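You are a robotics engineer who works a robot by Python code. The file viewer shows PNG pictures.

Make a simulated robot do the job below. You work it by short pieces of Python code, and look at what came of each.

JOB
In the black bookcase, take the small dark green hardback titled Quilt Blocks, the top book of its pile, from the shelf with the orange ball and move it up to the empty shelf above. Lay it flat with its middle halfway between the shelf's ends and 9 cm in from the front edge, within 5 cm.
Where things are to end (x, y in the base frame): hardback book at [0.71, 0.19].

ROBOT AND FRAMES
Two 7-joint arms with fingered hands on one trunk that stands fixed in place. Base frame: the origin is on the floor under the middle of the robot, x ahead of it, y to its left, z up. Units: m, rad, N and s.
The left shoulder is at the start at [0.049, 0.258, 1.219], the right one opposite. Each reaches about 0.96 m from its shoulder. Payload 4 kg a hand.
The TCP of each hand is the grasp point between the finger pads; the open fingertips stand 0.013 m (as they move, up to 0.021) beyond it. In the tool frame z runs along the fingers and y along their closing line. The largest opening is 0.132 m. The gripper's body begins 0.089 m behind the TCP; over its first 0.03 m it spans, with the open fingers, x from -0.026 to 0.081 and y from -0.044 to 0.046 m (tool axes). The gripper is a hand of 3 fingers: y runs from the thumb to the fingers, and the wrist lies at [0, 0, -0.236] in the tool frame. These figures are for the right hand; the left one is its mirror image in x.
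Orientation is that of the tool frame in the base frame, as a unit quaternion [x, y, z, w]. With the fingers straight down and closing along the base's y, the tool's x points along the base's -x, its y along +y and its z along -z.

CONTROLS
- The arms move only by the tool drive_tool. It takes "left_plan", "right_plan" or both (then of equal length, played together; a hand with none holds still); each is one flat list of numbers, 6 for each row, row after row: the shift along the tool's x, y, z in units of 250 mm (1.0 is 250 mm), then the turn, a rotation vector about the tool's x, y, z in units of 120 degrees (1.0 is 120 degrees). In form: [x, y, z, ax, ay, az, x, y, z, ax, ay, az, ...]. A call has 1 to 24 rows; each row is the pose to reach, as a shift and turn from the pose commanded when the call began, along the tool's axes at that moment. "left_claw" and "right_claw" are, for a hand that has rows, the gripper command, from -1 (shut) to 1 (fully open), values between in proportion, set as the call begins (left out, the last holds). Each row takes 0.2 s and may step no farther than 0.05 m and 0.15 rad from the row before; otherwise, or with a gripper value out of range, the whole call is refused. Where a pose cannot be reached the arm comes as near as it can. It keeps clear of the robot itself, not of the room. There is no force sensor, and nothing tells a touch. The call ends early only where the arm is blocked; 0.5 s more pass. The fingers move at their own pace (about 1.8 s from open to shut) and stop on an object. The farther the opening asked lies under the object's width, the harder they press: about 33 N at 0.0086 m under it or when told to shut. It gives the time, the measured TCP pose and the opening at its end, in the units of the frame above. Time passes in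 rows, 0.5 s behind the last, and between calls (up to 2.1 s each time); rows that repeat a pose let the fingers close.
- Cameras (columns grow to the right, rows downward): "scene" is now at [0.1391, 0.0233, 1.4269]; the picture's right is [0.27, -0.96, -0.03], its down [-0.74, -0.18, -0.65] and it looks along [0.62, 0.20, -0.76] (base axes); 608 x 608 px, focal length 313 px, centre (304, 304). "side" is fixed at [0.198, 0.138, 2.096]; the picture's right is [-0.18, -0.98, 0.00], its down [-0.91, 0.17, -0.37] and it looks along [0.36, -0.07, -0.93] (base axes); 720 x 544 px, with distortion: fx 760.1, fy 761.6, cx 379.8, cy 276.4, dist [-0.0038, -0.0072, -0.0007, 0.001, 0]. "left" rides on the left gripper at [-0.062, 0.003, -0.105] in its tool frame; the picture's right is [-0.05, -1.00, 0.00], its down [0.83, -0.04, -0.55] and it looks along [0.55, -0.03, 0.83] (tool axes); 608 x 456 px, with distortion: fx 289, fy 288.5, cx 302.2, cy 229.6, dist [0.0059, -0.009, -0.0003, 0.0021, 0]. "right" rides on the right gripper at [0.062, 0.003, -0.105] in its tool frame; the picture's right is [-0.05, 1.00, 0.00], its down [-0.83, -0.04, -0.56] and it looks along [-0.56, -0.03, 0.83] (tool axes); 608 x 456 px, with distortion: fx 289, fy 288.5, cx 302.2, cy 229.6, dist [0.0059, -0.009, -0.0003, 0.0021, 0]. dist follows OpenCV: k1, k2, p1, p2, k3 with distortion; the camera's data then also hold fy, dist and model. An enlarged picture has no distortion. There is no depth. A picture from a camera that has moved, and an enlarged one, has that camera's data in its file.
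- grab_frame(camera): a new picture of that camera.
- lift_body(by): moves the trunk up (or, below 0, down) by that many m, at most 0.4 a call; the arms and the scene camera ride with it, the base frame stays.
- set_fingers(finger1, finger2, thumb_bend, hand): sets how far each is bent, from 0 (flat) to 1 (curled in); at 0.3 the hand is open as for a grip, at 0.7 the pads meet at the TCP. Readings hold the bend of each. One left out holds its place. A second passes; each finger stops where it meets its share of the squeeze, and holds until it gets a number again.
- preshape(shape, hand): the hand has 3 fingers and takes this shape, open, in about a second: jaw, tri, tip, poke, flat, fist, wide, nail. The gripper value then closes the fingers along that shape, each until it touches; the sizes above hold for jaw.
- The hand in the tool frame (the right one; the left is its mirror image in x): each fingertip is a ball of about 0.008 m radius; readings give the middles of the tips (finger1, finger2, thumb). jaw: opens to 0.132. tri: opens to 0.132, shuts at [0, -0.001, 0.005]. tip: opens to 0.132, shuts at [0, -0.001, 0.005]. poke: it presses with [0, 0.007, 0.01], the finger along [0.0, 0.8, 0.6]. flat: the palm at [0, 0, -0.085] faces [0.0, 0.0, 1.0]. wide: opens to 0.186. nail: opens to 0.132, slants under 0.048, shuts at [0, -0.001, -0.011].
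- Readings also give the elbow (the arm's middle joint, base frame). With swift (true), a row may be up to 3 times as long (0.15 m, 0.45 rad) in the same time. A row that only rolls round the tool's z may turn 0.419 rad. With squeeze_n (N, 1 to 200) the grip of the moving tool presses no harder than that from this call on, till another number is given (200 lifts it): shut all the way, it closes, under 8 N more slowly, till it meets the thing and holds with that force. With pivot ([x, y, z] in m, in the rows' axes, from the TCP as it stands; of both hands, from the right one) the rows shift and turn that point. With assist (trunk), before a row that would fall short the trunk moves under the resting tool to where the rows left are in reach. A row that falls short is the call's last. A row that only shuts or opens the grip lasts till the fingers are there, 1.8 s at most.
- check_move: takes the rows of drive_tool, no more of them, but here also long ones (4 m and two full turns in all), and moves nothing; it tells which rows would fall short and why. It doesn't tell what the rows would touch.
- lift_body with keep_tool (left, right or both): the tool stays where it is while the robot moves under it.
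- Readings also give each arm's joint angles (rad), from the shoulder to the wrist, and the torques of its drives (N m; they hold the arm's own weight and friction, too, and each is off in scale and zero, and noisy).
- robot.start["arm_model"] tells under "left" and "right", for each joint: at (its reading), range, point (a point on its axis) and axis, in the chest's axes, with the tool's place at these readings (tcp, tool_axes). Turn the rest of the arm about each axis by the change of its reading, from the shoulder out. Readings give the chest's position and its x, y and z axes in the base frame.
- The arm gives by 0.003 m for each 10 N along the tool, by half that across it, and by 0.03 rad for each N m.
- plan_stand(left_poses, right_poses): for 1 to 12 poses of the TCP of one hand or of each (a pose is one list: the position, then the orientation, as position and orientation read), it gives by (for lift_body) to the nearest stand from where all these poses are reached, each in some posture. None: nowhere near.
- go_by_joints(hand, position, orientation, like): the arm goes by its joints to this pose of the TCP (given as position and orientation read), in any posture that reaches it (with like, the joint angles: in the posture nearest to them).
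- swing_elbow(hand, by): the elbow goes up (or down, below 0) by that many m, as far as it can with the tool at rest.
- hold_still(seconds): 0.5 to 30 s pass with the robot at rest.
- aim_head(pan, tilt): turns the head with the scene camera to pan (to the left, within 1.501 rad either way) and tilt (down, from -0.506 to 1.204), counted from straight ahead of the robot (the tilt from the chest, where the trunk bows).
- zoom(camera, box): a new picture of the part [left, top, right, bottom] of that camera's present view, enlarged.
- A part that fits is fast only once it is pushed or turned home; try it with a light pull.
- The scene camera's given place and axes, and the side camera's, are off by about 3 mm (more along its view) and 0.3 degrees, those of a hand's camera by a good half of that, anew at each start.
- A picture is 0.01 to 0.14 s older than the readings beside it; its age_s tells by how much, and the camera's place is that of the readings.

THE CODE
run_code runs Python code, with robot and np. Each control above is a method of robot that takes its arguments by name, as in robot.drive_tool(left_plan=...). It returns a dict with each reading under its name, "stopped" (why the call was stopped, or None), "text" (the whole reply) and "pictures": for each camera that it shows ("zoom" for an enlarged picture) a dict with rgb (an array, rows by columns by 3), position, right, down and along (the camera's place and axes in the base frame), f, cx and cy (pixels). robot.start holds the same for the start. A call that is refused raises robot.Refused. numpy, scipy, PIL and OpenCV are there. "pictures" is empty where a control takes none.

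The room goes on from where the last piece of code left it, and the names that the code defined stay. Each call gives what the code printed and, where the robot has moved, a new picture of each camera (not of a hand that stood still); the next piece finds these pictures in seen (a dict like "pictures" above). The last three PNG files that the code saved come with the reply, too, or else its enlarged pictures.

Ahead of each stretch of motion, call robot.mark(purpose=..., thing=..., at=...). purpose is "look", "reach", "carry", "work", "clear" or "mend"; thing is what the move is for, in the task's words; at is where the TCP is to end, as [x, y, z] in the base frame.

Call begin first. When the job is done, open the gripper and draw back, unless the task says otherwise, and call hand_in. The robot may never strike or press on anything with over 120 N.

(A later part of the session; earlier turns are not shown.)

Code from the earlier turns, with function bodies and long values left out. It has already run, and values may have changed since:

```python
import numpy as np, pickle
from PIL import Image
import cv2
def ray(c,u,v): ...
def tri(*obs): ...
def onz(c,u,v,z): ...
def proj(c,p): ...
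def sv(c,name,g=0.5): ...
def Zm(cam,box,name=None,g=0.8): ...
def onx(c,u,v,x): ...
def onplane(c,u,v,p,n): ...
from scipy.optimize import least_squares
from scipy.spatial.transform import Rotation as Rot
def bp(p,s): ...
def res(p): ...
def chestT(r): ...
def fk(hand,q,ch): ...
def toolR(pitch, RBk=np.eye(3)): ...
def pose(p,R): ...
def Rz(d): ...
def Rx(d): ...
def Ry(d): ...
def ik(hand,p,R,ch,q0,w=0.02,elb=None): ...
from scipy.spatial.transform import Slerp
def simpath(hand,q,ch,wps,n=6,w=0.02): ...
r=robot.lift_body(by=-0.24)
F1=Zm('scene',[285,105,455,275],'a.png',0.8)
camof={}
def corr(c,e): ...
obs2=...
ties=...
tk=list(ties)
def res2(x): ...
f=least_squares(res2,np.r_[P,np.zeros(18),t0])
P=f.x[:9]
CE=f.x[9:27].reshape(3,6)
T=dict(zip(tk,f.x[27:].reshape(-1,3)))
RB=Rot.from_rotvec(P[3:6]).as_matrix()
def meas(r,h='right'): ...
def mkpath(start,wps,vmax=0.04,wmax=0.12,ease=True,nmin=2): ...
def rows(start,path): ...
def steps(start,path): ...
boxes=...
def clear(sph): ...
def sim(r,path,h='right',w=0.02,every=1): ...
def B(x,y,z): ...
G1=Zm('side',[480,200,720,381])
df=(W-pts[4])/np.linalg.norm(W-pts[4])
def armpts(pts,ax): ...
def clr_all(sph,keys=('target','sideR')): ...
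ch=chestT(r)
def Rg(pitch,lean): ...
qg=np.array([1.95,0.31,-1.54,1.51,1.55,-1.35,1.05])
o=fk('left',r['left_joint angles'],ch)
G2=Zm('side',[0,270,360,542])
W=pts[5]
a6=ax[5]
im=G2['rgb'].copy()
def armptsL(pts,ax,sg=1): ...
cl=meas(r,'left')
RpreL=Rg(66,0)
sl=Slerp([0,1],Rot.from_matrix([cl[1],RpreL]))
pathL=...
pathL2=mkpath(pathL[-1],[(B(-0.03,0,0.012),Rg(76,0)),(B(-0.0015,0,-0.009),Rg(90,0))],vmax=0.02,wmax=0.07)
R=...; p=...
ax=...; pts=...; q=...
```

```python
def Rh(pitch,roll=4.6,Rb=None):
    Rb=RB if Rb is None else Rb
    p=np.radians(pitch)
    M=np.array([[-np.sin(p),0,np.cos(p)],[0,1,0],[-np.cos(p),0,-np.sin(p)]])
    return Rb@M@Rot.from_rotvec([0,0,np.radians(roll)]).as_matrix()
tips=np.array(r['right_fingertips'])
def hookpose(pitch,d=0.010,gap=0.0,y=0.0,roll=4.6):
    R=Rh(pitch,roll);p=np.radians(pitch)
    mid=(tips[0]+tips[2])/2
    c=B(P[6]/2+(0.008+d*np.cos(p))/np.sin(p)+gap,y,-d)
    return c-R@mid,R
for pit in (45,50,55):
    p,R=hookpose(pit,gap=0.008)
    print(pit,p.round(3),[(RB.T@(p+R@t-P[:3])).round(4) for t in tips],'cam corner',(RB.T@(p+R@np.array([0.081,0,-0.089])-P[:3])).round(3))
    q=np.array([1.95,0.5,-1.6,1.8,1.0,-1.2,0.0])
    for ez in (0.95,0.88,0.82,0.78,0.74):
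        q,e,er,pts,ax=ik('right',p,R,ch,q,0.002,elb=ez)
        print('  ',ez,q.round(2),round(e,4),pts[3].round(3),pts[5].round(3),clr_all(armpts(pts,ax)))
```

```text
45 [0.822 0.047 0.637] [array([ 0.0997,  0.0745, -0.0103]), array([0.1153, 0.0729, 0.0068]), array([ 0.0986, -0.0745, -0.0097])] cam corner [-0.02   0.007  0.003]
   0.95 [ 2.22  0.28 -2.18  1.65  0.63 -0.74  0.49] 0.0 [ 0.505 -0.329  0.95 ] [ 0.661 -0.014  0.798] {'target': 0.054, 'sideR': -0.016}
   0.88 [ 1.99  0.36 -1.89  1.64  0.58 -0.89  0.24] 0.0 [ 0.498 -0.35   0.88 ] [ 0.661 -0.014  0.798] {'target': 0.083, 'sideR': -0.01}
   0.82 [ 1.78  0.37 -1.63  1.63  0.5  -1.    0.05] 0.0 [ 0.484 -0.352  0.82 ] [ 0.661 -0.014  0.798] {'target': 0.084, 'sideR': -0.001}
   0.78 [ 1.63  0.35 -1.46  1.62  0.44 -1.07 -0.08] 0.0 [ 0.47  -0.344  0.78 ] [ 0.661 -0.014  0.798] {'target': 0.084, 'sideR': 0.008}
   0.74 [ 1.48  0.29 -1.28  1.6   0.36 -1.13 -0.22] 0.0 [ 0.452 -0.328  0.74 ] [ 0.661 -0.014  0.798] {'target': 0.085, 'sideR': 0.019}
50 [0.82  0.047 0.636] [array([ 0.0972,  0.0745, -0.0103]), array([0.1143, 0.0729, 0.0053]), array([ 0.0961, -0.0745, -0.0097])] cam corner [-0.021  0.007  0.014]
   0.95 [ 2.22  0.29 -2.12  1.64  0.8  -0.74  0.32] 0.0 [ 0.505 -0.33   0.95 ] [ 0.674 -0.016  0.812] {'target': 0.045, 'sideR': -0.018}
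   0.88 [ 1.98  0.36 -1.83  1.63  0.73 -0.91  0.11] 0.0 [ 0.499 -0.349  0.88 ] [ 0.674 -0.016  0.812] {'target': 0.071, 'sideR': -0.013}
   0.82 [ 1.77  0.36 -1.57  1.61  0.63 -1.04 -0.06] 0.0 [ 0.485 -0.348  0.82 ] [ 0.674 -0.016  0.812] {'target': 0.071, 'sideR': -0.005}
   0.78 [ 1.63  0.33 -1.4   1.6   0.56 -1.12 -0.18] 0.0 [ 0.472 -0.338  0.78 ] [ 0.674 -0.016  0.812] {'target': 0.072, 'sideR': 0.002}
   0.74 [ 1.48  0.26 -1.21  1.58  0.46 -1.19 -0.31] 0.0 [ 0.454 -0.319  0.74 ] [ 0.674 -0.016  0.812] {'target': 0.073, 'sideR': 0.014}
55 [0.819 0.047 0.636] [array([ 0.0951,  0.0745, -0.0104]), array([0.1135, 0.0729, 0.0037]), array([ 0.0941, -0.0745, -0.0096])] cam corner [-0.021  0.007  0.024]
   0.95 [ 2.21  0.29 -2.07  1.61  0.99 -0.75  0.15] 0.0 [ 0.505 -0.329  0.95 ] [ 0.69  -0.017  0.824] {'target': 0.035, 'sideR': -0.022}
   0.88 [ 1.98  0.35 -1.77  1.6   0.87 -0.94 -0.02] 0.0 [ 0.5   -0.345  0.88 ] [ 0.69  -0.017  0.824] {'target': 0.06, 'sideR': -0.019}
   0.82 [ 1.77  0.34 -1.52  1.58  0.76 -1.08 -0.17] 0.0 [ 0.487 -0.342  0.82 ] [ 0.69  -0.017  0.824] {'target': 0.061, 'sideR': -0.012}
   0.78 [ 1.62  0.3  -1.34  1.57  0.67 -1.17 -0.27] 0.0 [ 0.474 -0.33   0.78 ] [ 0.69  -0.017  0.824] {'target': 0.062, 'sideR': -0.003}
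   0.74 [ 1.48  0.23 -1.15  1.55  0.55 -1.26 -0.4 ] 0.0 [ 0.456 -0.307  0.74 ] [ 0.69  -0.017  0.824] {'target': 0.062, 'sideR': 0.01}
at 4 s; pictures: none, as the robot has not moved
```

```python
ph,Rhk=hookpose(52,gap=0.008)
q=np.array([1.48,0.26,-1.21,1.58,0.46,-1.19,-0.31])
for ez in (0.72,0.70,0.69,0.68):
    q,e,er,pts,ax=ik('right',ph,Rhk,ch,q,0.002,elb=ez)
    print('  ',ez,q.round(2),round(e,4),pts[3].round(3),pts[5].round(3),clr_all(armpts(pts,ax)))
    if ez==0.69: qh=q.copy()
# back out from there with least joint motion
q=qh.copy();ppre=np.array([0.585,0.025,0.70])
for p,R in mkpath((ph,Rhk),[(ph+RB[:,2]*0.03-RB[:,0]*0.03,Rhk),(ppre,Rhk)],ease=False):
    q,e,er,pts,ax=ik('right',p,R,ch,q,0.02)
    print(p.round(3),q.round(2),round(e,4),pts[3].round(3),pts[5].round(3),clr_all(armpts(pts,ax)))
qpre=q.copy();q0=np.array(r['right_joint angles'])
def handsph(p,R):
    return [(p+R@np.array(v),rad) for v,rad in(((0.012,0.074,0.005),0.01),((-0.012,0.074,0.005),0.01),((0,-0.075,0.004),0.01),((0,0,-0.12),0.048),((0.062,0,-0.11),0.022))]
for s in np.linspace(0,1,11):
    t,TR,pts,ax=fk('right',q0+(qpre-q0)*s,ch)
    print(round(s,1),t.round(3),pts[3].round(3),pts[5].round(3),clear(armpts(pts,ax)),clear(handsph(t,TR)))
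```

```text
0.72 [ 1.4   0.2  -1.09  1.56  0.44 -1.26 -0.43] 0.0 [ 0.444 -0.299  0.72 ] [ 0.68  -0.016  0.817] {'target': 0.069, 'sideR': 0.021}
   0.7 [ 1.32  0.14 -0.98  1.55  0.36 -1.3  -0.52] 0.0 [ 0.43  -0.279  0.7  ] [ 0.68  -0.016  0.817] {'target': 0.07, 'sideR': 0.032}
   0.69 [ 1.28  0.09 -0.92  1.54  0.31 -1.32 -0.57] 0.0 [ 0.422 -0.265  0.69 ] [ 0.68  -0.016  0.817] {'target': 0.07, 'sideR': 0.039}
   0.68 [ 1.23  0.04 -0.85  1.53  0.26 -1.34 -0.63] 0.0 [ 0.412 -0.249  0.68 ] [ 0.68  -0.016  0.817] {'target': 0.071, 'sideR': 0.048}
[0.795 0.037 0.663] [ 1.26  0.13 -0.9   1.67  0.32 -1.41 -0.55] 0.0 [ 0.417 -0.278  0.686] [ 0.656 -0.026  0.843] {'target': 0.044, 'sideR': 0.046}
[0.767 0.033 0.674] [ 1.23  0.15 -0.9   1.79  0.3  -1.48 -0.53] 0.0 [ 0.408 -0.286  0.678] [ 0.628 -0.03   0.854] {'target': 0.032, 'sideR': 0.062}
[0.736 0.03  0.683] [ 1.19  0.17 -0.91  1.9   0.28 -1.55 -0.5 ] 0.0 [ 0.398 -0.293  0.669] [ 0.597 -0.033  0.863] {'target': 0.024, 'sideR': 0.073}
[0.703 0.028 0.69 ] [ 1.15  0.19 -0.92  2.01  0.25 -1.61 -0.47] 0.0 [ 0.387 -0.299  0.661] [ 0.564 -0.035  0.871] {'target': 0.032, 'sideR': 0.077}
[0.667 0.026 0.696] [ 1.1   0.21 -0.95  2.12  0.22 -1.68 -0.43] 0.0 [ 0.375 -0.304  0.652] [ 0.528 -0.037  0.876] {'target': 0.055, 'sideR': 0.092}
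[0.628 0.025 0.699] [ 1.06  0.22 -0.99  2.22  0.17 -1.74 -0.4 ] 0.0 [ 0.361 -0.307  0.643] [ 0.489 -0.038  0.879] {'target': 0.089, 'sideR': 0.117}
[0.585 0.025 0.7  ] [ 1.01  0.23 -1.05  2.33  0.11 -1.81 -0.35] 0.0 [ 0.347 -0.31   0.634] [ 0.446 -0.038  0.88 ] {'target': 0.129, 'sideR': 0.149}
0.0 [ 0.537 -0.144  0.972] [ 0.421 -0.466  1.032] [ 0.535 -0.145  1.208] (0.022, 'sideR') (0.03, 'sideR')
0.1 [ 0.571 -0.127  0.928] [ 0.443 -0.452  0.997] [ 0.556 -0.124  1.163] (0.011, 'sideR') (0.01, 'sideR')
0.2 [ 0.597 -0.108  0.885] [ 0.461 -0.438  0.959] [ 0.567 -0.105  1.119] (0.017, 'sideR') (0.004, 'sideR')
0.3 [ 0.615 -0.087  0.844] [ 0.471 -0.423  0.917] [ 0.57  -0.087  1.076] (0.031, 'sideR') (-0.017, 'target')
0.4 [ 0.625 -0.064  0.806] [ 0.475 -0.408  0.872] [ 0.566 -0.071  1.035] (0.048, 'sideR') (-0.02, 'target')
0.5 [ 0.629 -0.041  0.774] [ 0.471 -0.392  0.827] [ 0.555 -0.058  0.998] (0.032, 'target') (0.006, 'target')
0.6 [ 0.626 -0.019  0.748] [ 0.46  -0.376  0.783] [ 0.539 -0.048  0.965] (0.03, 'target') (0.036, 'target')
0.7 [0.619 0.    0.727] [ 0.442 -0.36   0.74 ] [ 0.519 -0.041  0.937] (0.048, 'target') (0.064, 'target')
0.8 [0.609 0.015 0.713] [ 0.416 -0.343  0.7  ] [ 0.496 -0.037  0.914] (0.072, 'target') (0.088, 'sideR')
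0.9 [0.598 0.024 0.704] [ 0.384 -0.327  0.664] [ 0.471 -0.036  0.895] (0.1, 'target') (0.097, 'sideR')
1.0 [0.585 0.025 0.7  ] [ 0.347 -0.31   0.634] [ 0.446 -0.038  0.88 ] (0.129, 'target') (0.101, 'sideR')
at 4 s; pictures: none, as the robot has not moved
```

```python
def sim(r,path,h='right',w=0.02,every=1,q=None):
    q=np.array(r[h+'_joint angles']) if q is None else q;ch=chestT(r)
    for i,(p,R) in enumerate(path):
        q,e,er,pts,ax=ik(h,p,R,ch,q,w)
        if i%every==0 or i==len(path)-1: print(i,p.round(3),q.round(2),round(e,3),'E',pts[3].round(3),'W',pts[5].round(3),clear(armpts(pts,ax)),clear(handsph(p,R)))
    return q
cmd=meas(r)
sl=Slerp([0,1],Rot.from_matrix([cmd[1],Rhk]))
ppre=np.array([0.64,0.024,0.695])
path1=mkpath(cmd,[([0.535,-0.08,0.85],sl(0.25).as_matrix()),([0.57,-0.02,0.75],sl(0.62).as_matrix()),(ppre,Rhk)],vmax=0.035,wmax=0.11)
print(len(path1),steps(cmd,path1))
sim(r,path1)
print(robot.check_move(right_plan=rows(cmd,path1))['text'])
```

```text
13 (np.float64(0.03204934674329491), np.float64(0.08337742597650113))
0 [ 0.539 -0.135  0.953] [ 2.43  0.74 -1.15  2.07  2.13 -1.97 -0.06] 0.0 E [ 0.424 -0.466  1.024] W [ 0.535 -0.137  1.189] (0.024, 'sideR') (0.03, 'sideR')
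1 [ 0.536 -0.121  0.925] [ 2.39  0.74 -1.17  2.15  2.07 -1.9  -0.03] 0.0 E [ 0.427 -0.467  1.014] W [ 0.525 -0.126  1.161] (0.037, 'sideR') (0.04, 'sideR')
2 [ 0.535 -0.107  0.898] [ 2.35  0.75 -1.2   2.22  1.99 -1.83 -0.  ] 0.0 E [ 0.43  -0.467  1.004] W [ 0.516 -0.116  1.133] (0.05, 'sideR') (0.05, 'sideR')
3 [ 0.535 -0.092  0.871] [ 2.31  0.74 -1.23  2.29  1.9  -1.76  0.04] 0.0 E [ 0.434 -0.466  0.993] W [ 0.506 -0.106  1.105] (0.064, 'sideR') (0.06, 'target')
4 [ 0.535 -0.077  0.845] [ 2.28  0.74 -1.28  2.35  1.79 -1.7   0.08] 0.0 E [ 0.438 -0.464  0.982] W [ 0.495 -0.096  1.077] (0.078, 'sideR') (0.059, 'target')
5 [ 0.539 -0.062  0.818] [ 2.23  0.72 -1.33  2.39  1.66 -1.64  0.12] 0.0 E [ 0.443 -0.46   0.97 ] W [ 0.488 -0.086  1.048] (0.09, 'sideR') (0.06, 'target')
6 [ 0.548 -0.047  0.792] [ 2.19  0.71 -1.4   2.42  1.5  -1.58  0.16] 0.0 E [ 0.449 -0.455  0.956] W [ 0.483 -0.077  1.017] (0.1, 'sideR') (0.061, 'target')
7 [ 0.56  -0.031  0.767] [ 2.14  0.68 -1.48  2.43  1.32 -1.52  0.19] 0.0 E [ 0.455 -0.449  0.941] W [ 0.481 -0.068  0.986] (0.092, 'target') (0.061, 'sideR')
8 [ 0.573 -0.017  0.745] [ 2.1   0.66 -1.55  2.42  1.15 -1.47  0.23] 0.0 E [ 0.46  -0.443  0.926] W [ 0.479 -0.06   0.958] (0.088, 'target') (0.065, 'sideR')
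9 [ 0.591 -0.003  0.727] [ 2.05  0.64 -1.62  2.39  0.98 -1.42  0.25] 0.0 E [ 0.464 -0.436  0.911] W [ 0.482 -0.053  0.93 ] (0.085, 'target') (0.072, 'sideR')
10 [0.614 0.011 0.71 ] [ 2.01  0.61 -1.68  2.34  0.81 -1.36  0.27] 0.0 E [ 0.467 -0.428  0.896] W [ 0.49  -0.046  0.903] (0.08, 'target') (0.084, 'sideR')
11 [0.632 0.02  0.699] [ 1.98  0.59 -1.72  2.29  0.69 -1.32  0.29] 0.0 E [ 0.469 -0.423  0.885] W [ 0.497 -0.041  0.883] (0.078, 'target') (0.094, 'sideR')
12 [0.64  0.024 0.695] [ 1.96  0.59 -1.73  2.27  0.65 -1.3   0.3 ] 0.0 E [ 0.47  -0.42   0.881] W [ 0.501 -0.039  0.875] (0.078, 'target') (0.098, 'sideR')
every row is in reach
right fingertips at the last pose, as now bent (base frame): [[0.629, 0.096, 0.704], [0.648, 0.093, 0.718], [0.647, -0.049, 0.67]]
at 4 s; pictures: scene, side
```

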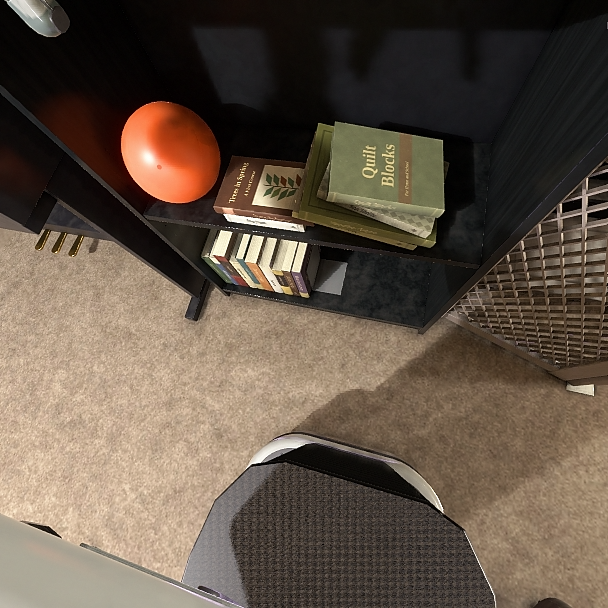

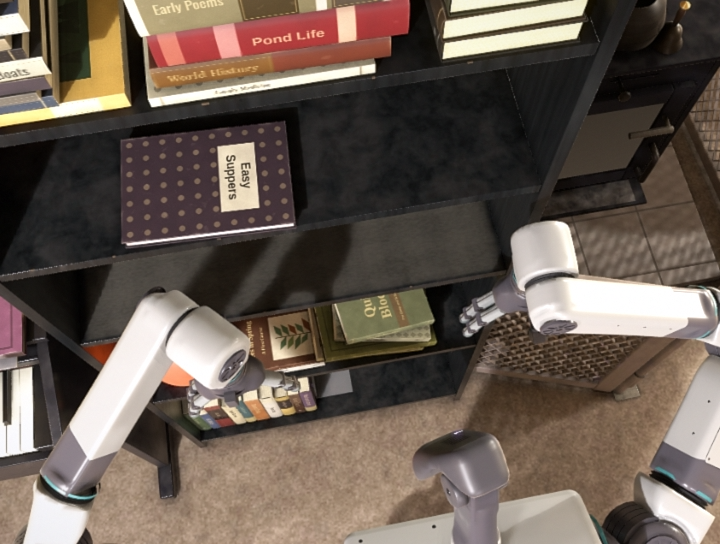

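```python
def show(r,h='right'):
    for k in ('stopped','time',h+'_position',h+'_orientation',h+'_finger_gap',h+'_bend',h+'_fingertips',h+'_joint angles',h+'_joint torques',h+'_elbow','chest position','trunk travel left (down, up)'): print(k,r.get(k))
    p,R=meas(r,h);print('err pos',(p-cmd[0]).round(4),'rot',Rot.from_matrix(R@cmd[1].T).as_rotvec().round(4))
    o=fk(h,r[h+'_joint angles'],chestT(r));print('clear',clr_all(armpts(o[2],o[3]),('target','sideR','upper','ballshelf')))
def go(path,**kw):
    global cmd,r
    r=robot.drive_tool(right_plan=rows(cmd,path),**kw)
    cmd=path[-1]
    show(r)
    return r
robot.mark(purpose='reach',thing='hardback book Quilt Blocks',at=[float(x) for x in ph.round(3)])
r=go(path1)
print(r['text'][:300])
```

```text
stopped None
time 7.3
right_position [0.6407, 0.0221, 0.6938]
right_orientation [0.012, 0.94, 0.143, 0.308]
right_finger_gap 0.1318
right_bend [0.3, 0.3, 0.3]
right_fingertips [[0.0114, 0.0735, 0.0055], [-0.0118, 0.0738, 0.0045], [-0.0002, -0.075, 0.0043]]
right_joint angles [2.061, 0.59, -1.803, 2.281, 0.684, -1.257, 0.34]
right_joint torques [19.22, 0.82, 13.82, 2.16, -1.08, 0.07, -0.01]
right_elbow [0.47, -0.4218, 0.908]
chest position [0.142, 0.0004, 0.9406]
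trunk travel left (down, up) [-0.01, 0.452]
err pos [ 0.0007 -0.0019 -0.0012] rot [-0.0081  0.0065  0.0006]
clear {'target': 0.077, 'sideR': 0.102, 'upper': 0.307, 'ballshelf': 0.306}
time: 7.3
left_position: [0.4885, 0.284, 0.986]
left_orientation: [-0.001, 1.0, -0.001, -0.001]
left_finger_gap: 0.1319
left_shape: jaw
left_bend: [0.3, 0.3, 0.3]
left_fingertips: [[-0.0123, 0.0743, 0.0045], [0.0115, 0.0741, 0.0044], [0.0001, -0.0753, 0.0038]]
left_joint angles: [2.964, 1.126, -1.77
at 7 s; pictures: scene, right, side
```

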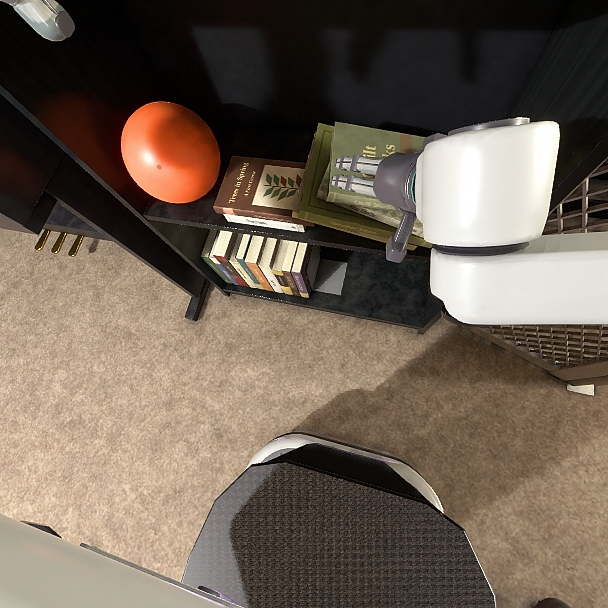

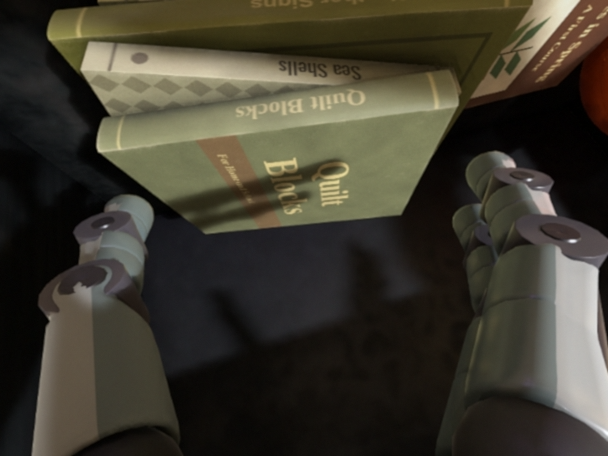

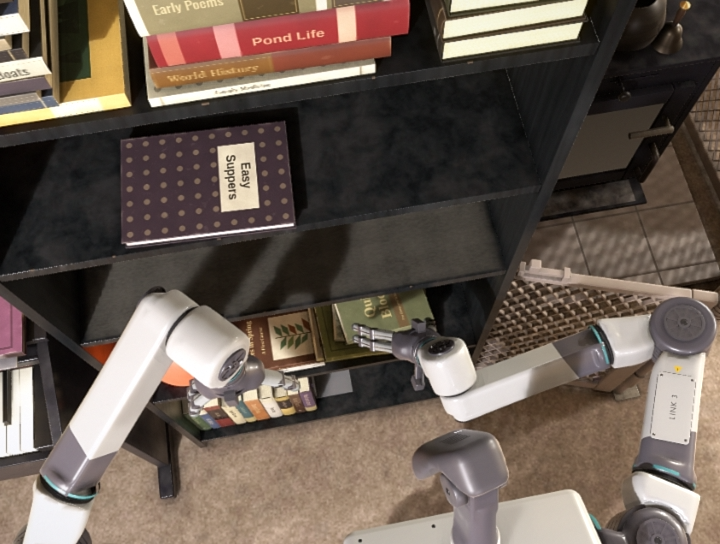

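```python
H1=Zm('right',[30,0,530,260],'a.png',0.8)
print([proj(corr(H1,CE[2]),bp(P,s)).round() for s in [(-1,1,0),(-1,-1,0),(1,-1,0),(1,1,0),(-1,1,-1),(-1,-1,-1)]])
print({k:proj(corr(H1,CE[2]),T[k]).round() for k in tk[3:]})
ch=chestT(r)
path2=mkpath(cmd,[(ph+RB[:,2]*0.030-RB[:,0]*0.035,Rhk),(ph+RB[:,2]*0.016+RB[:,0]*0.0,Rhk),(ph,Rhk)],vmax=0.028)
for ez in (0.70,0.67,0.65):
    q=np.array(r['right_joint angles'])
    for z in np.linspace(0.9,ez,6): q,e,er,pts,ax=ik('right',cmd[0],cmd[1],ch,q,0.002,elb=z)
    print(ez,q.round(2),pts[3].round(3))
    for p,R in path2:
        q,e,er,pts,ax=ik('right',p,R,ch,q,0.02)
    print('   ',q.round(2),pts[3].round(3),clr_all(armpts(pts,ax)))
```

```text
[array([524., 136.]), array([ 94., 193.]), array([221., 287.]), array([452., 263.]), array([511.,  93.]), array([101., 151.])]
{'SSFRb': array([81., 60.]), 'SSFRt': array([74., 94.]), 'SSFLt': array([525., 118.]), 'SSFLb': array([516.,  90.]), 'SSBR': array([180., 253.]), 'WSFRt': array([35., 54.]), 'WSFLt': array([607.,  17.]), 'WSFLb': array([591., -22.])}
0.7 [ 1.29  0.4  -1.15  2.22  0.36 -1.63 -0.17] [ 0.407 -0.364  0.7  ]
    [ 1.44  0.22 -1.13  1.57  0.46 -1.24 -0.39] [ 0.449 -0.306  0.729] {'target': 0.069, 'sideR': 0.017}
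0.67 [ 1.17  0.32 -1.06  2.21  0.27 -1.68 -0.29] [ 0.386 -0.339  0.67 ]
    [ 1.35  0.16 -1.02  1.55  0.39 -1.28 -0.48] [ 0.435 -0.287  0.708] {'target': 0.07, 'sideR': 0.027}
0.65 [ 1.09  0.24 -0.99  2.2   0.2  -1.71 -0.38] [ 0.368 -0.315  0.65 ]
    [ 1.3   0.11 -0.94  1.54  0.33 -1.31 -0.55] [ 0.424 -0.27   0.694] {'target': 0.07, 'sideR': 0.037}
at 7 s; pictures: a.png
```

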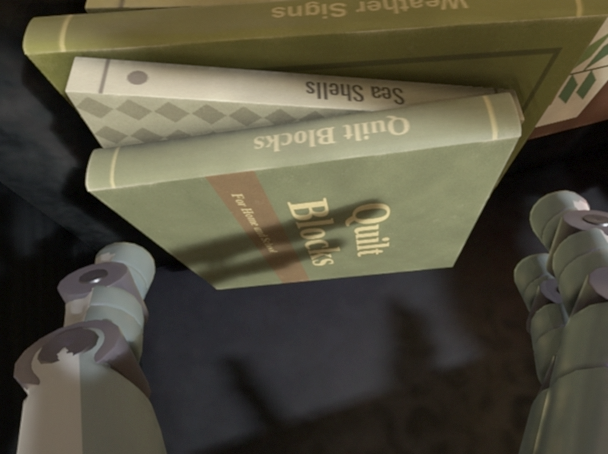

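```python
camof[id(H1)]=2
obs2+=[(H1,521,137,(-1,1,0)),(H1,88,191,(-1,-1,0)),(H1,217,289,(1,-1,0)),(H1,452,266,(1,1,0)),(H1,509,92,(-1,1,-1)),(H1,94,149,(-1,-1,-1))]
ties['SSFRb'].append((H1,74,57));ties['SSFRt'].append((H1,66,92));ties['WSFRt'].append((H1,26,54))
f=least_squares(res2,f.x)
P=f.x[:9];CE=f.x[9:27].reshape(3,6);T=dict(zip(tk,f.x[27:].reshape(-1,3)))
print(P.round(4),np.abs(f.fun[18:]).max(),np.std(f.fun[18:]));print(CE.round(4))
RB=Rot.from_rotvec(P[3:6]).as_matrix();print(RB.round(3))
for k in tk: print(k,T[k].round(4),(RB.T@(T[k]-P[:3])).round(4))
r=robot.swing_elbow(hand='right',by=-0.26);show(r)
```

```text
[0.7219 0.0314 0.6389 0.2433 0.0011 0.1335 0.1382 0.1891 0.0233] 1.5789690939486123 0.3004544408902001
[[ 0.0011  0.0023  0.0077  0.0003  0.0003  0.0018]
 [ 0.0006 -0.0001  0.0004  0.001   0.0026  0.0002]
 [ 0.0007  0.      0.0019  0.0003 -0.0016  0.    ]]
[[ 0.991 -0.132  0.017]
 [ 0.132  0.962 -0.24 ]
 [ 0.015  0.24   0.971]]
pin1 [0.6217 0.0182 0.5344] [-0.1026 -0.0246 -0.1   ]
pin2 [ 0.6223 -0.1036  0.5326] [-0.1181 -0.1422 -0.0725]
pinU [0.6224 0.0032 0.9501] [-0.0976  0.0607  0.3071]
SSFRb [ 0.6342 -0.0518  0.5762] [-0.0989 -0.0835 -0.0424]
SSFRt [ 0.6348 -0.0563  0.594 ] [-0.0986 -0.0837 -0.024 ]
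SSFLt [0.6577 0.1357 0.6392] [-0.0499  0.1089 -0.0259]
SSFLb [0.6575 0.1403 0.6216] [-0.0498  0.1091 -0.0441]
SSBR [ 0.7826 -0.0712  0.5885] [ 0.0459 -0.1188 -0.0232]
WSFRt [ 0.634  -0.07    0.5684] [-0.1016 -0.1028 -0.0456]
WSFLt [0.6236 0.1613 0.6262] [-0.0804  0.1349 -0.0452]
WSFLb [0.6224 0.1671 0.6032] [-0.0812  0.1351 -0.0689]
stopped None
time 9.4
right_position [0.6408, 0.0219, 0.6938]
right_orientation [0.011, 0.94, 0.146, 0.309]
right_finger_gap 0.1318
right_bend [0.3, 0.3, 0.3]
right_fingertips [[0.0114, 0.0735, 0.0055], [-0.0118, 0.0738, 0.0045], [-0.0002, -0.075, 0.0043]]
right_joint angles [1.08, 0.239, -0.974, 2.206, 0.206, -1.723, -0.401]
right_joint torques [16.35, -2.61, 9.4, 6.94, -0.98, 0.42, -0.01]
right_elbow [0.3664, -0.3126, 0.6484]
chest position [0.1423, 0.0017, 0.9406]
trunk travel left (down, up) [-0.01, 0.452]
err pos [ 0.0008 -0.0021 -0.0012] rot [-0.0031  0.0042  0.0041]
clear {'target': 0.078, 'sideR': 0.106, 'upper': 0.311, 'ballshelf': 0.223}
at 9 s; pictures: scene, side
```

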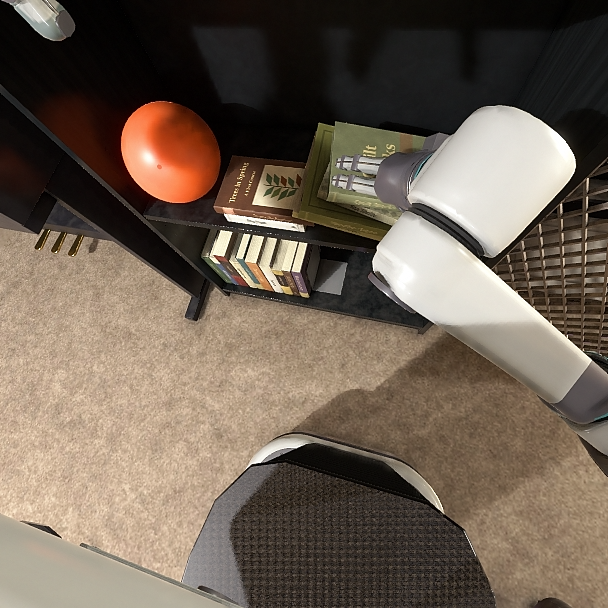

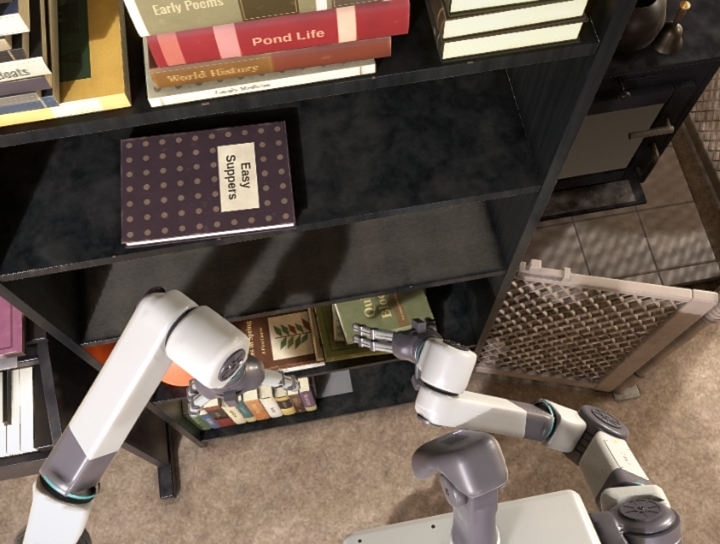

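```python
cmd=(meas(r)[0],cmd[1])
ph,Rhk=hookpose(52,d=0.0105,gap=0.007)
pmid=ph+RB[:,2]*0.034-RB[:,0]*0.05
path=mkpath(cmd,[(pmid,Rhk)],vmax=0.035)
print(len(path),steps(cmd,path),pmid,ph)
sim(r,path)
r=go(path)
```

```text
6 (np.float64(0.028807408446799514), np.float64(0.002655706384569284)) [0.7678779  0.03030481 0.66960559] [0.81684937 0.04506335 0.63735687]
0 [0.655 0.023 0.691] [ 1.09  0.24 -0.97  2.16  0.21 -1.68 -0.41] 0.0 E [ 0.369 -0.313  0.65 ] W [ 0.516 -0.04   0.871] (0.068, 'target') (0.097, 'sideR')
1 [0.683 0.025 0.686] [ 1.12  0.23 -0.95  2.08  0.23 -1.62 -0.44] 0.0 E [ 0.378 -0.31   0.656] W [ 0.544 -0.039  0.865] (0.049, 'target') (0.099, 'sideR')
2 [0.711 0.027 0.68 ] [ 1.15  0.21 -0.93  1.99  0.26 -1.57 -0.46] 0.0 E [ 0.387 -0.305  0.663] W [ 0.571 -0.037  0.86 ] (0.037, 'target') (0.101, 'sideR')
3 [0.74  0.028 0.675] [ 1.18  0.2  -0.92  1.9   0.28 -1.51 -0.49] 0.0 E [ 0.396 -0.3    0.67 ] W [ 0.599 -0.035  0.854] (0.033, 'target') (0.103, 'sideR')
4 [0.759 0.03  0.671] [ 1.21  0.18 -0.91  1.83  0.29 -1.47 -0.51] 0.0 E [ 0.403 -0.295  0.675] W [ 0.619 -0.034  0.85 ] (0.037, 'target') (0.103, 'ballshelf')
5 [0.768 0.03  0.67 ] [ 1.22  0.18 -0.91  1.8   0.3  -1.45 -0.51] 0.0 E [ 0.406 -0.293  0.678] W [ 0.627 -0.034  0.848] (0.038, 'target') (0.101, 'ballshelf')
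stopped None
time 11.6
right_position [0.7669, 0.0293, 0.6697]
right_orientation [0.015, 0.937, 0.147, 0.315]
right_finger_gap 0.1318
right_bend [0.3, 0.3, 0.3]
right_fingertips [[0.0114, 0.0735, 0.0055], [-0.0118, 0.0738, 0.0045], [-0.0002, -0.075, 0.0043]]
right_joint angles [1.22, 0.182, -0.909, 1.817, 0.298, -1.475, -0.51]
right_joint torques [19.39, -2.88, 10.31, 8.05, -1.09, 0.49, 0.02]
right_elbow [0.408, -0.2945, 0.6762]
chest position [0.1427, 0.0015, 0.9406]
trunk travel left (down, up) [-0.01, 0.452]
err pos [-0.001  -0.001   0.0001] rot [-0.0035  0.0026 -0.0025]
clear {'target': 0.033, 'sideR': 0.062, 'upper': 0.32, 'ballshelf': 0.181}
at 12 s; pictures: scene, right, side
```

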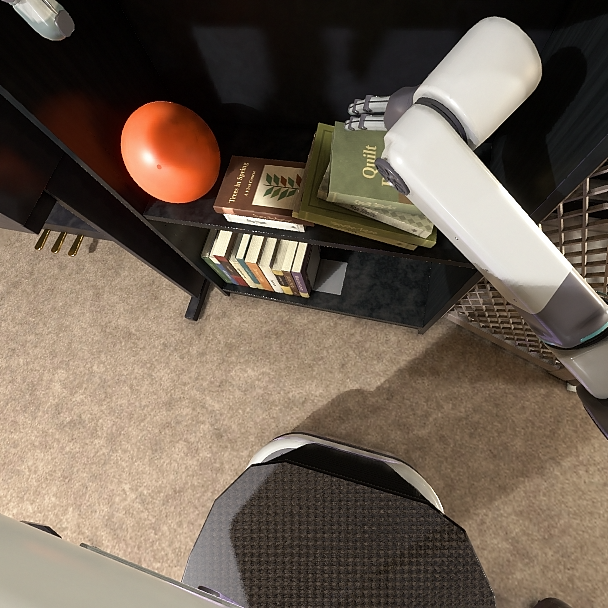

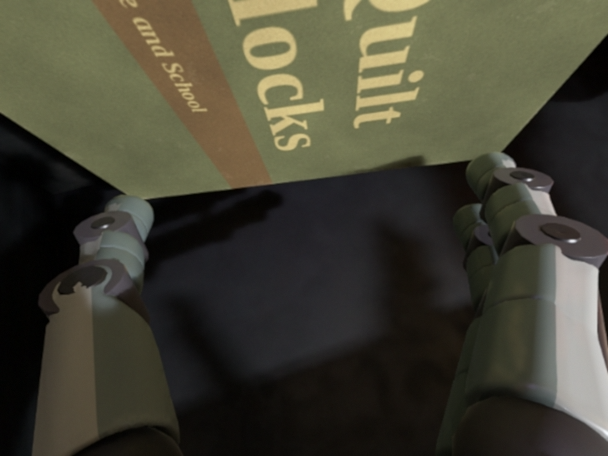

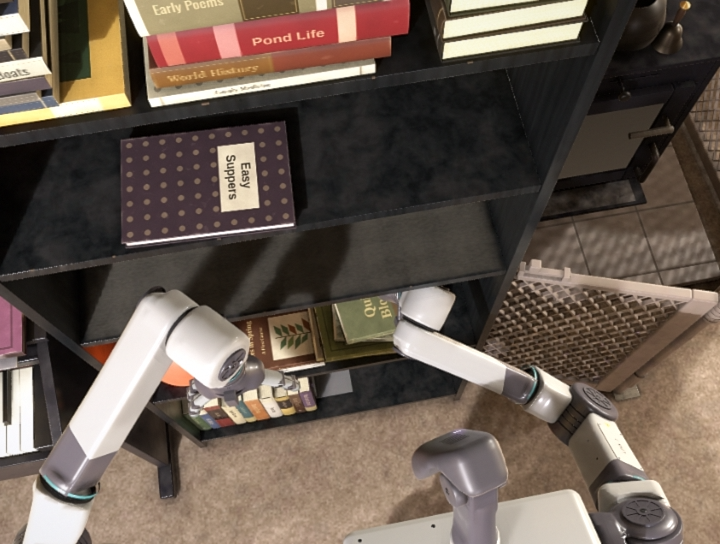

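```python
c=corr(seen['right'],CE[2]);print([proj(c,bp(P,s)).round() for s in [(1,-1,0),(1,1,0)]])
Xb,Yb,Nb=RB.T
pa=mkpath(cmd,[(ph+Nb*0.022-Xb*0.010,Rhk),(ph+Nb*0.008+Xb*0.000,Rhk),(ph,Rhk)],vmax=0.015)
pb=[(ph-Xb*s,Rhk) for s in (0.004,0.010,0.018,0.026,0.034,0.042,0.047)]
for p,R in pa: print([(RB.T@(p+R@t-P[:3])).round(3) for t in tips[[0,2]]])
sim(r,pa+pb,every=3)
robot.mark(purpose='work',thing='hardback book Quilt Blocks (draw it out over the pile\'s edge)',at=[float(x) for x in (ph-Xb*0.07).round(3)])
r=go(pa+pb)
J1=Zm('scene',[285,105,455,275],'a.png',0.8)
```

```text
[array([135., 198.]), array([489., 153.])]
[array([0.052, 0.074, 0.023]), array([ 0.051, -0.075,  0.023])]
[array([0.065, 0.074, 0.02 ]), array([ 0.064, -0.075,  0.021])]
[array([0.076, 0.074, 0.016]), array([ 0.075, -0.075,  0.017])]
[array([0.086, 0.074, 0.011]), array([ 0.085, -0.074,  0.011])]
[array([0.094, 0.074, 0.001]), array([ 0.093, -0.075,  0.002])]
[array([ 0.095,  0.075, -0.007]), array([ 0.094, -0.074, -0.006])]
[array([ 0.095,  0.074, -0.011]), array([ 0.094, -0.074, -0.01 ])]
0 [0.775 0.031 0.669] [ 1.23  0.17 -0.91  1.77  0.31 -1.44 -0.52] 0.0 E [ 0.41  -0.291  0.68 ] W [ 0.634 -0.033  0.848] (0.039, 'target') (0.101, 'ballshelf')
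3 [0.808 0.039 0.658] [ 1.28  0.13 -0.91  1.63  0.32 -1.37 -0.55] 0.0 E [ 0.422 -0.278  0.691] W [ 0.667 -0.025  0.837] (0.04, 'sideR') (0.09, 'ballshelf')
6 [0.817 0.045 0.637] [ 1.28  0.12 -0.93  1.57  0.31 -1.31 -0.55] 0.0 E [ 0.421 -0.272  0.689] W [ 0.676 -0.019  0.816] (0.039, 'sideR') (0.069, 'ballshelf')
9 [0.799 0.043 0.637] [ 1.24  0.14 -0.93  1.64  0.29 -1.34 -0.53] 0.0 E [ 0.412 -0.279  0.681] W [ 0.658 -0.021  0.816] (0.049, 'sideR') (0.068, 'ballshelf')
12 [0.775 0.04  0.637] [ 1.2   0.17 -0.94  1.73  0.27 -1.38 -0.51] 0.0 E [ 0.401 -0.289  0.672] W [ 0.634 -0.024  0.815] (0.063, 'sideR') (0.068, 'ballshelf')
13 [0.77  0.039 0.637] [ 1.19  0.17 -0.94  1.74  0.26 -1.38 -0.5 ] 0.0 E [ 0.398 -0.29   0.67 ] W [ 0.629 -0.025  0.815] (0.066, 'sideR') (0.068, 'ballshelf')
stopped None
time 14.8
right_position [0.7684, 0.0394, 0.6367]
right_orientation [0.014, 0.938, 0.147, 0.315]
right_finger_gap 0.1319
right_bend [0.3, 0.3, 0.3]
right_fingertips [[0.0114, 0.0735, 0.0055], [-0.0118, 0.0738, 0.0045], [-0.0004, -0.0759, 0.0043]]
right_joint angles [1.187, 0.171, -0.941, 1.763, 0.257, -1.401, -0.504]
right_joint torques [18.86, -3.75, 9.73, 7.97, -0.54, 0.36, 0.1]
right_elbow [0.3952, -0.2889, 0.6685]
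chest position [0.1426, 0.0015, 0.9407]
trunk travel left (down, up) [-0.01, 0.452]
err pos [-0.0019  0.0005  0.    ] rot [-0.0044  0.003  -0.0006]
clear {'target': 0.066, 'sideR': 0.068, 'upper': 0.353, 'ballshelf': 0.172}
at 15 s; pictures: scene, right, side, a.png
```

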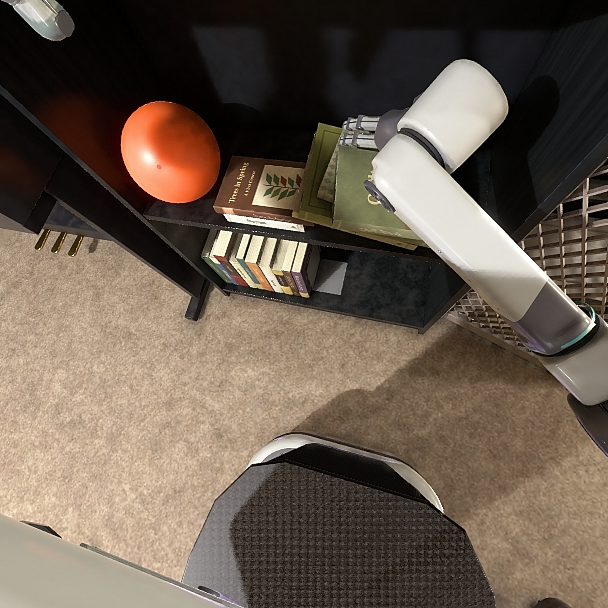

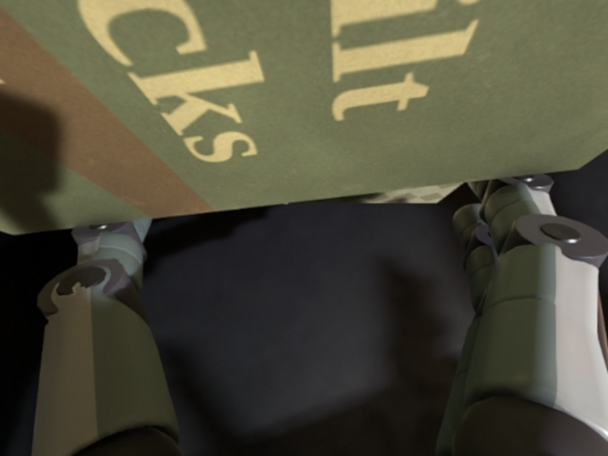

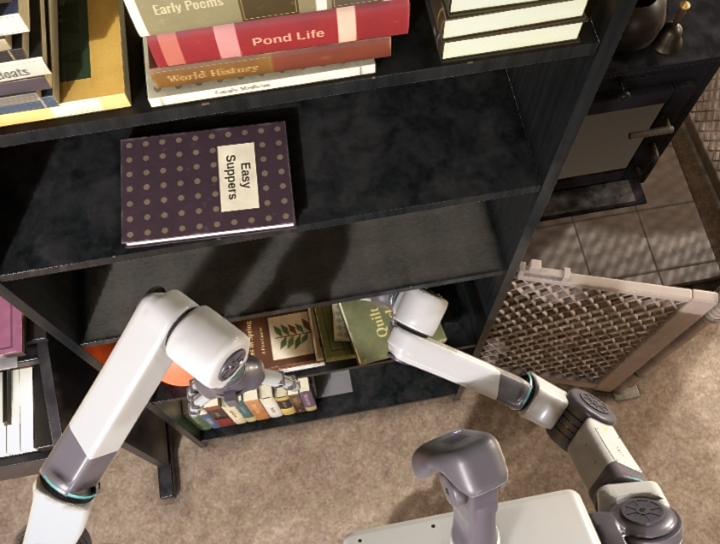

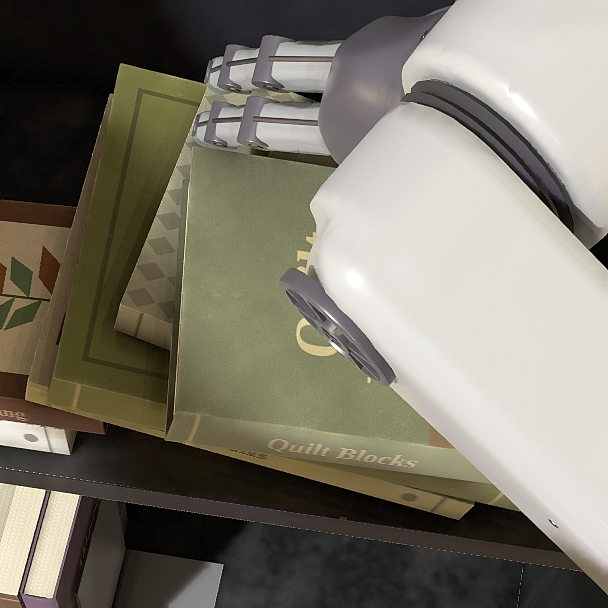

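```python
def inbook(c,k,u,v,dz=0.0):
    q=onplane(corr(c,CE[k]),u,v,P[:3]+Nb*dz,Nb);return (RB.T@(q-P[:3])).round(4)
print('FL',inbook(J1,0,176,411),'BL',inbook(J1,0,192,146))
print('orig FL',inbook(F1,0,156,310),'BL',inbook(F1,0,178,59))
print('hand BR',inbook(seen['right'],2,12,235),'BL',inbook(seen['right'],2,578,169))
print('SS FL',inbook(J1,0,119,305,-0.0235),inbook(F1,0,119,305,-0.0235))
```

```text
FL [-0.1166  0.0827 -0.    ] BL [0.0209 0.0854 0.    ]
orig FL [-0.0687  0.0947 -0.    ] BL [ 0.0694  0.0952 -0.    ]
hand BR [ 0.0266 -0.107  -0.    ] BL [ 0.0255  0.0895 -0.    ]
SS FL [-0.0518  0.1094 -0.0235] [-0.0517  0.109  -0.0235]
at 15 s; pictures: none, as the robot has not moved
```

```python
p0=cmd[0];dv=-Xb*0.019-Yb*0.003
pth=[(p0+dv*s,Rhk) for s in (0.2,0.5,0.8,1.0)]
p1=p0+dv
pth+=[(p1+Xb*0.003+Nb*0.003,Rhk),(p1+Xb*0.004+Nb*0.012,Rhk),(p1+Xb*0.001+Nb*0.026,Rhk),(p1-Xb*0.008+Nb*0.038,Rhk)]
robot.mark(purpose='work',thing='hardback book Quilt Blocks (draw it out over the pile\'s edge)',at=[float(x) for x in pth[-1][0].round(3)])
r=go(pth)
J2=Zm('scene',[285,105,455,275],'a.png',0.8)
J3=Zm('side',[310,280,440,385],'b.png',0.8)
```

```text
stopped None
time 16.8
right_position [0.7444, 0.0224, 0.6711]
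right_orientation [0.016, 0.937, 0.147, 0.315]
right_finger_gap 0.1319
right_bend [0.3, 0.3, 0.27]
right_fingertips [[0.0114, 0.0735, 0.0055], [-0.0118, 0.0738, 0.0045], [-0.0004, -0.0759, 0.0043]]
right_joint angles [1.18, 0.202, -0.906, 1.902, 0.278, -1.517, -0.497]
right_joint torques [19.13, -3.71, 10.25, 7.31, -0.92, 0.5, -0.06]
right_elbow [0.3953, -0.3037, 0.6674]
chest position [0.1426, 0.0015, 0.9407]
trunk travel left (down, up) [-0.01, 0.452]
err pos [-0.0002 -0.0009 -0.0013] rot [-0.0029  0.0029 -0.0044]
clear {'target': 0.03, 'sideR': 0.065, 'upper': 0.317, 'ballshelf': 0.188}
at 17 s; pictures: scene, right, side, a.png, b.png
```

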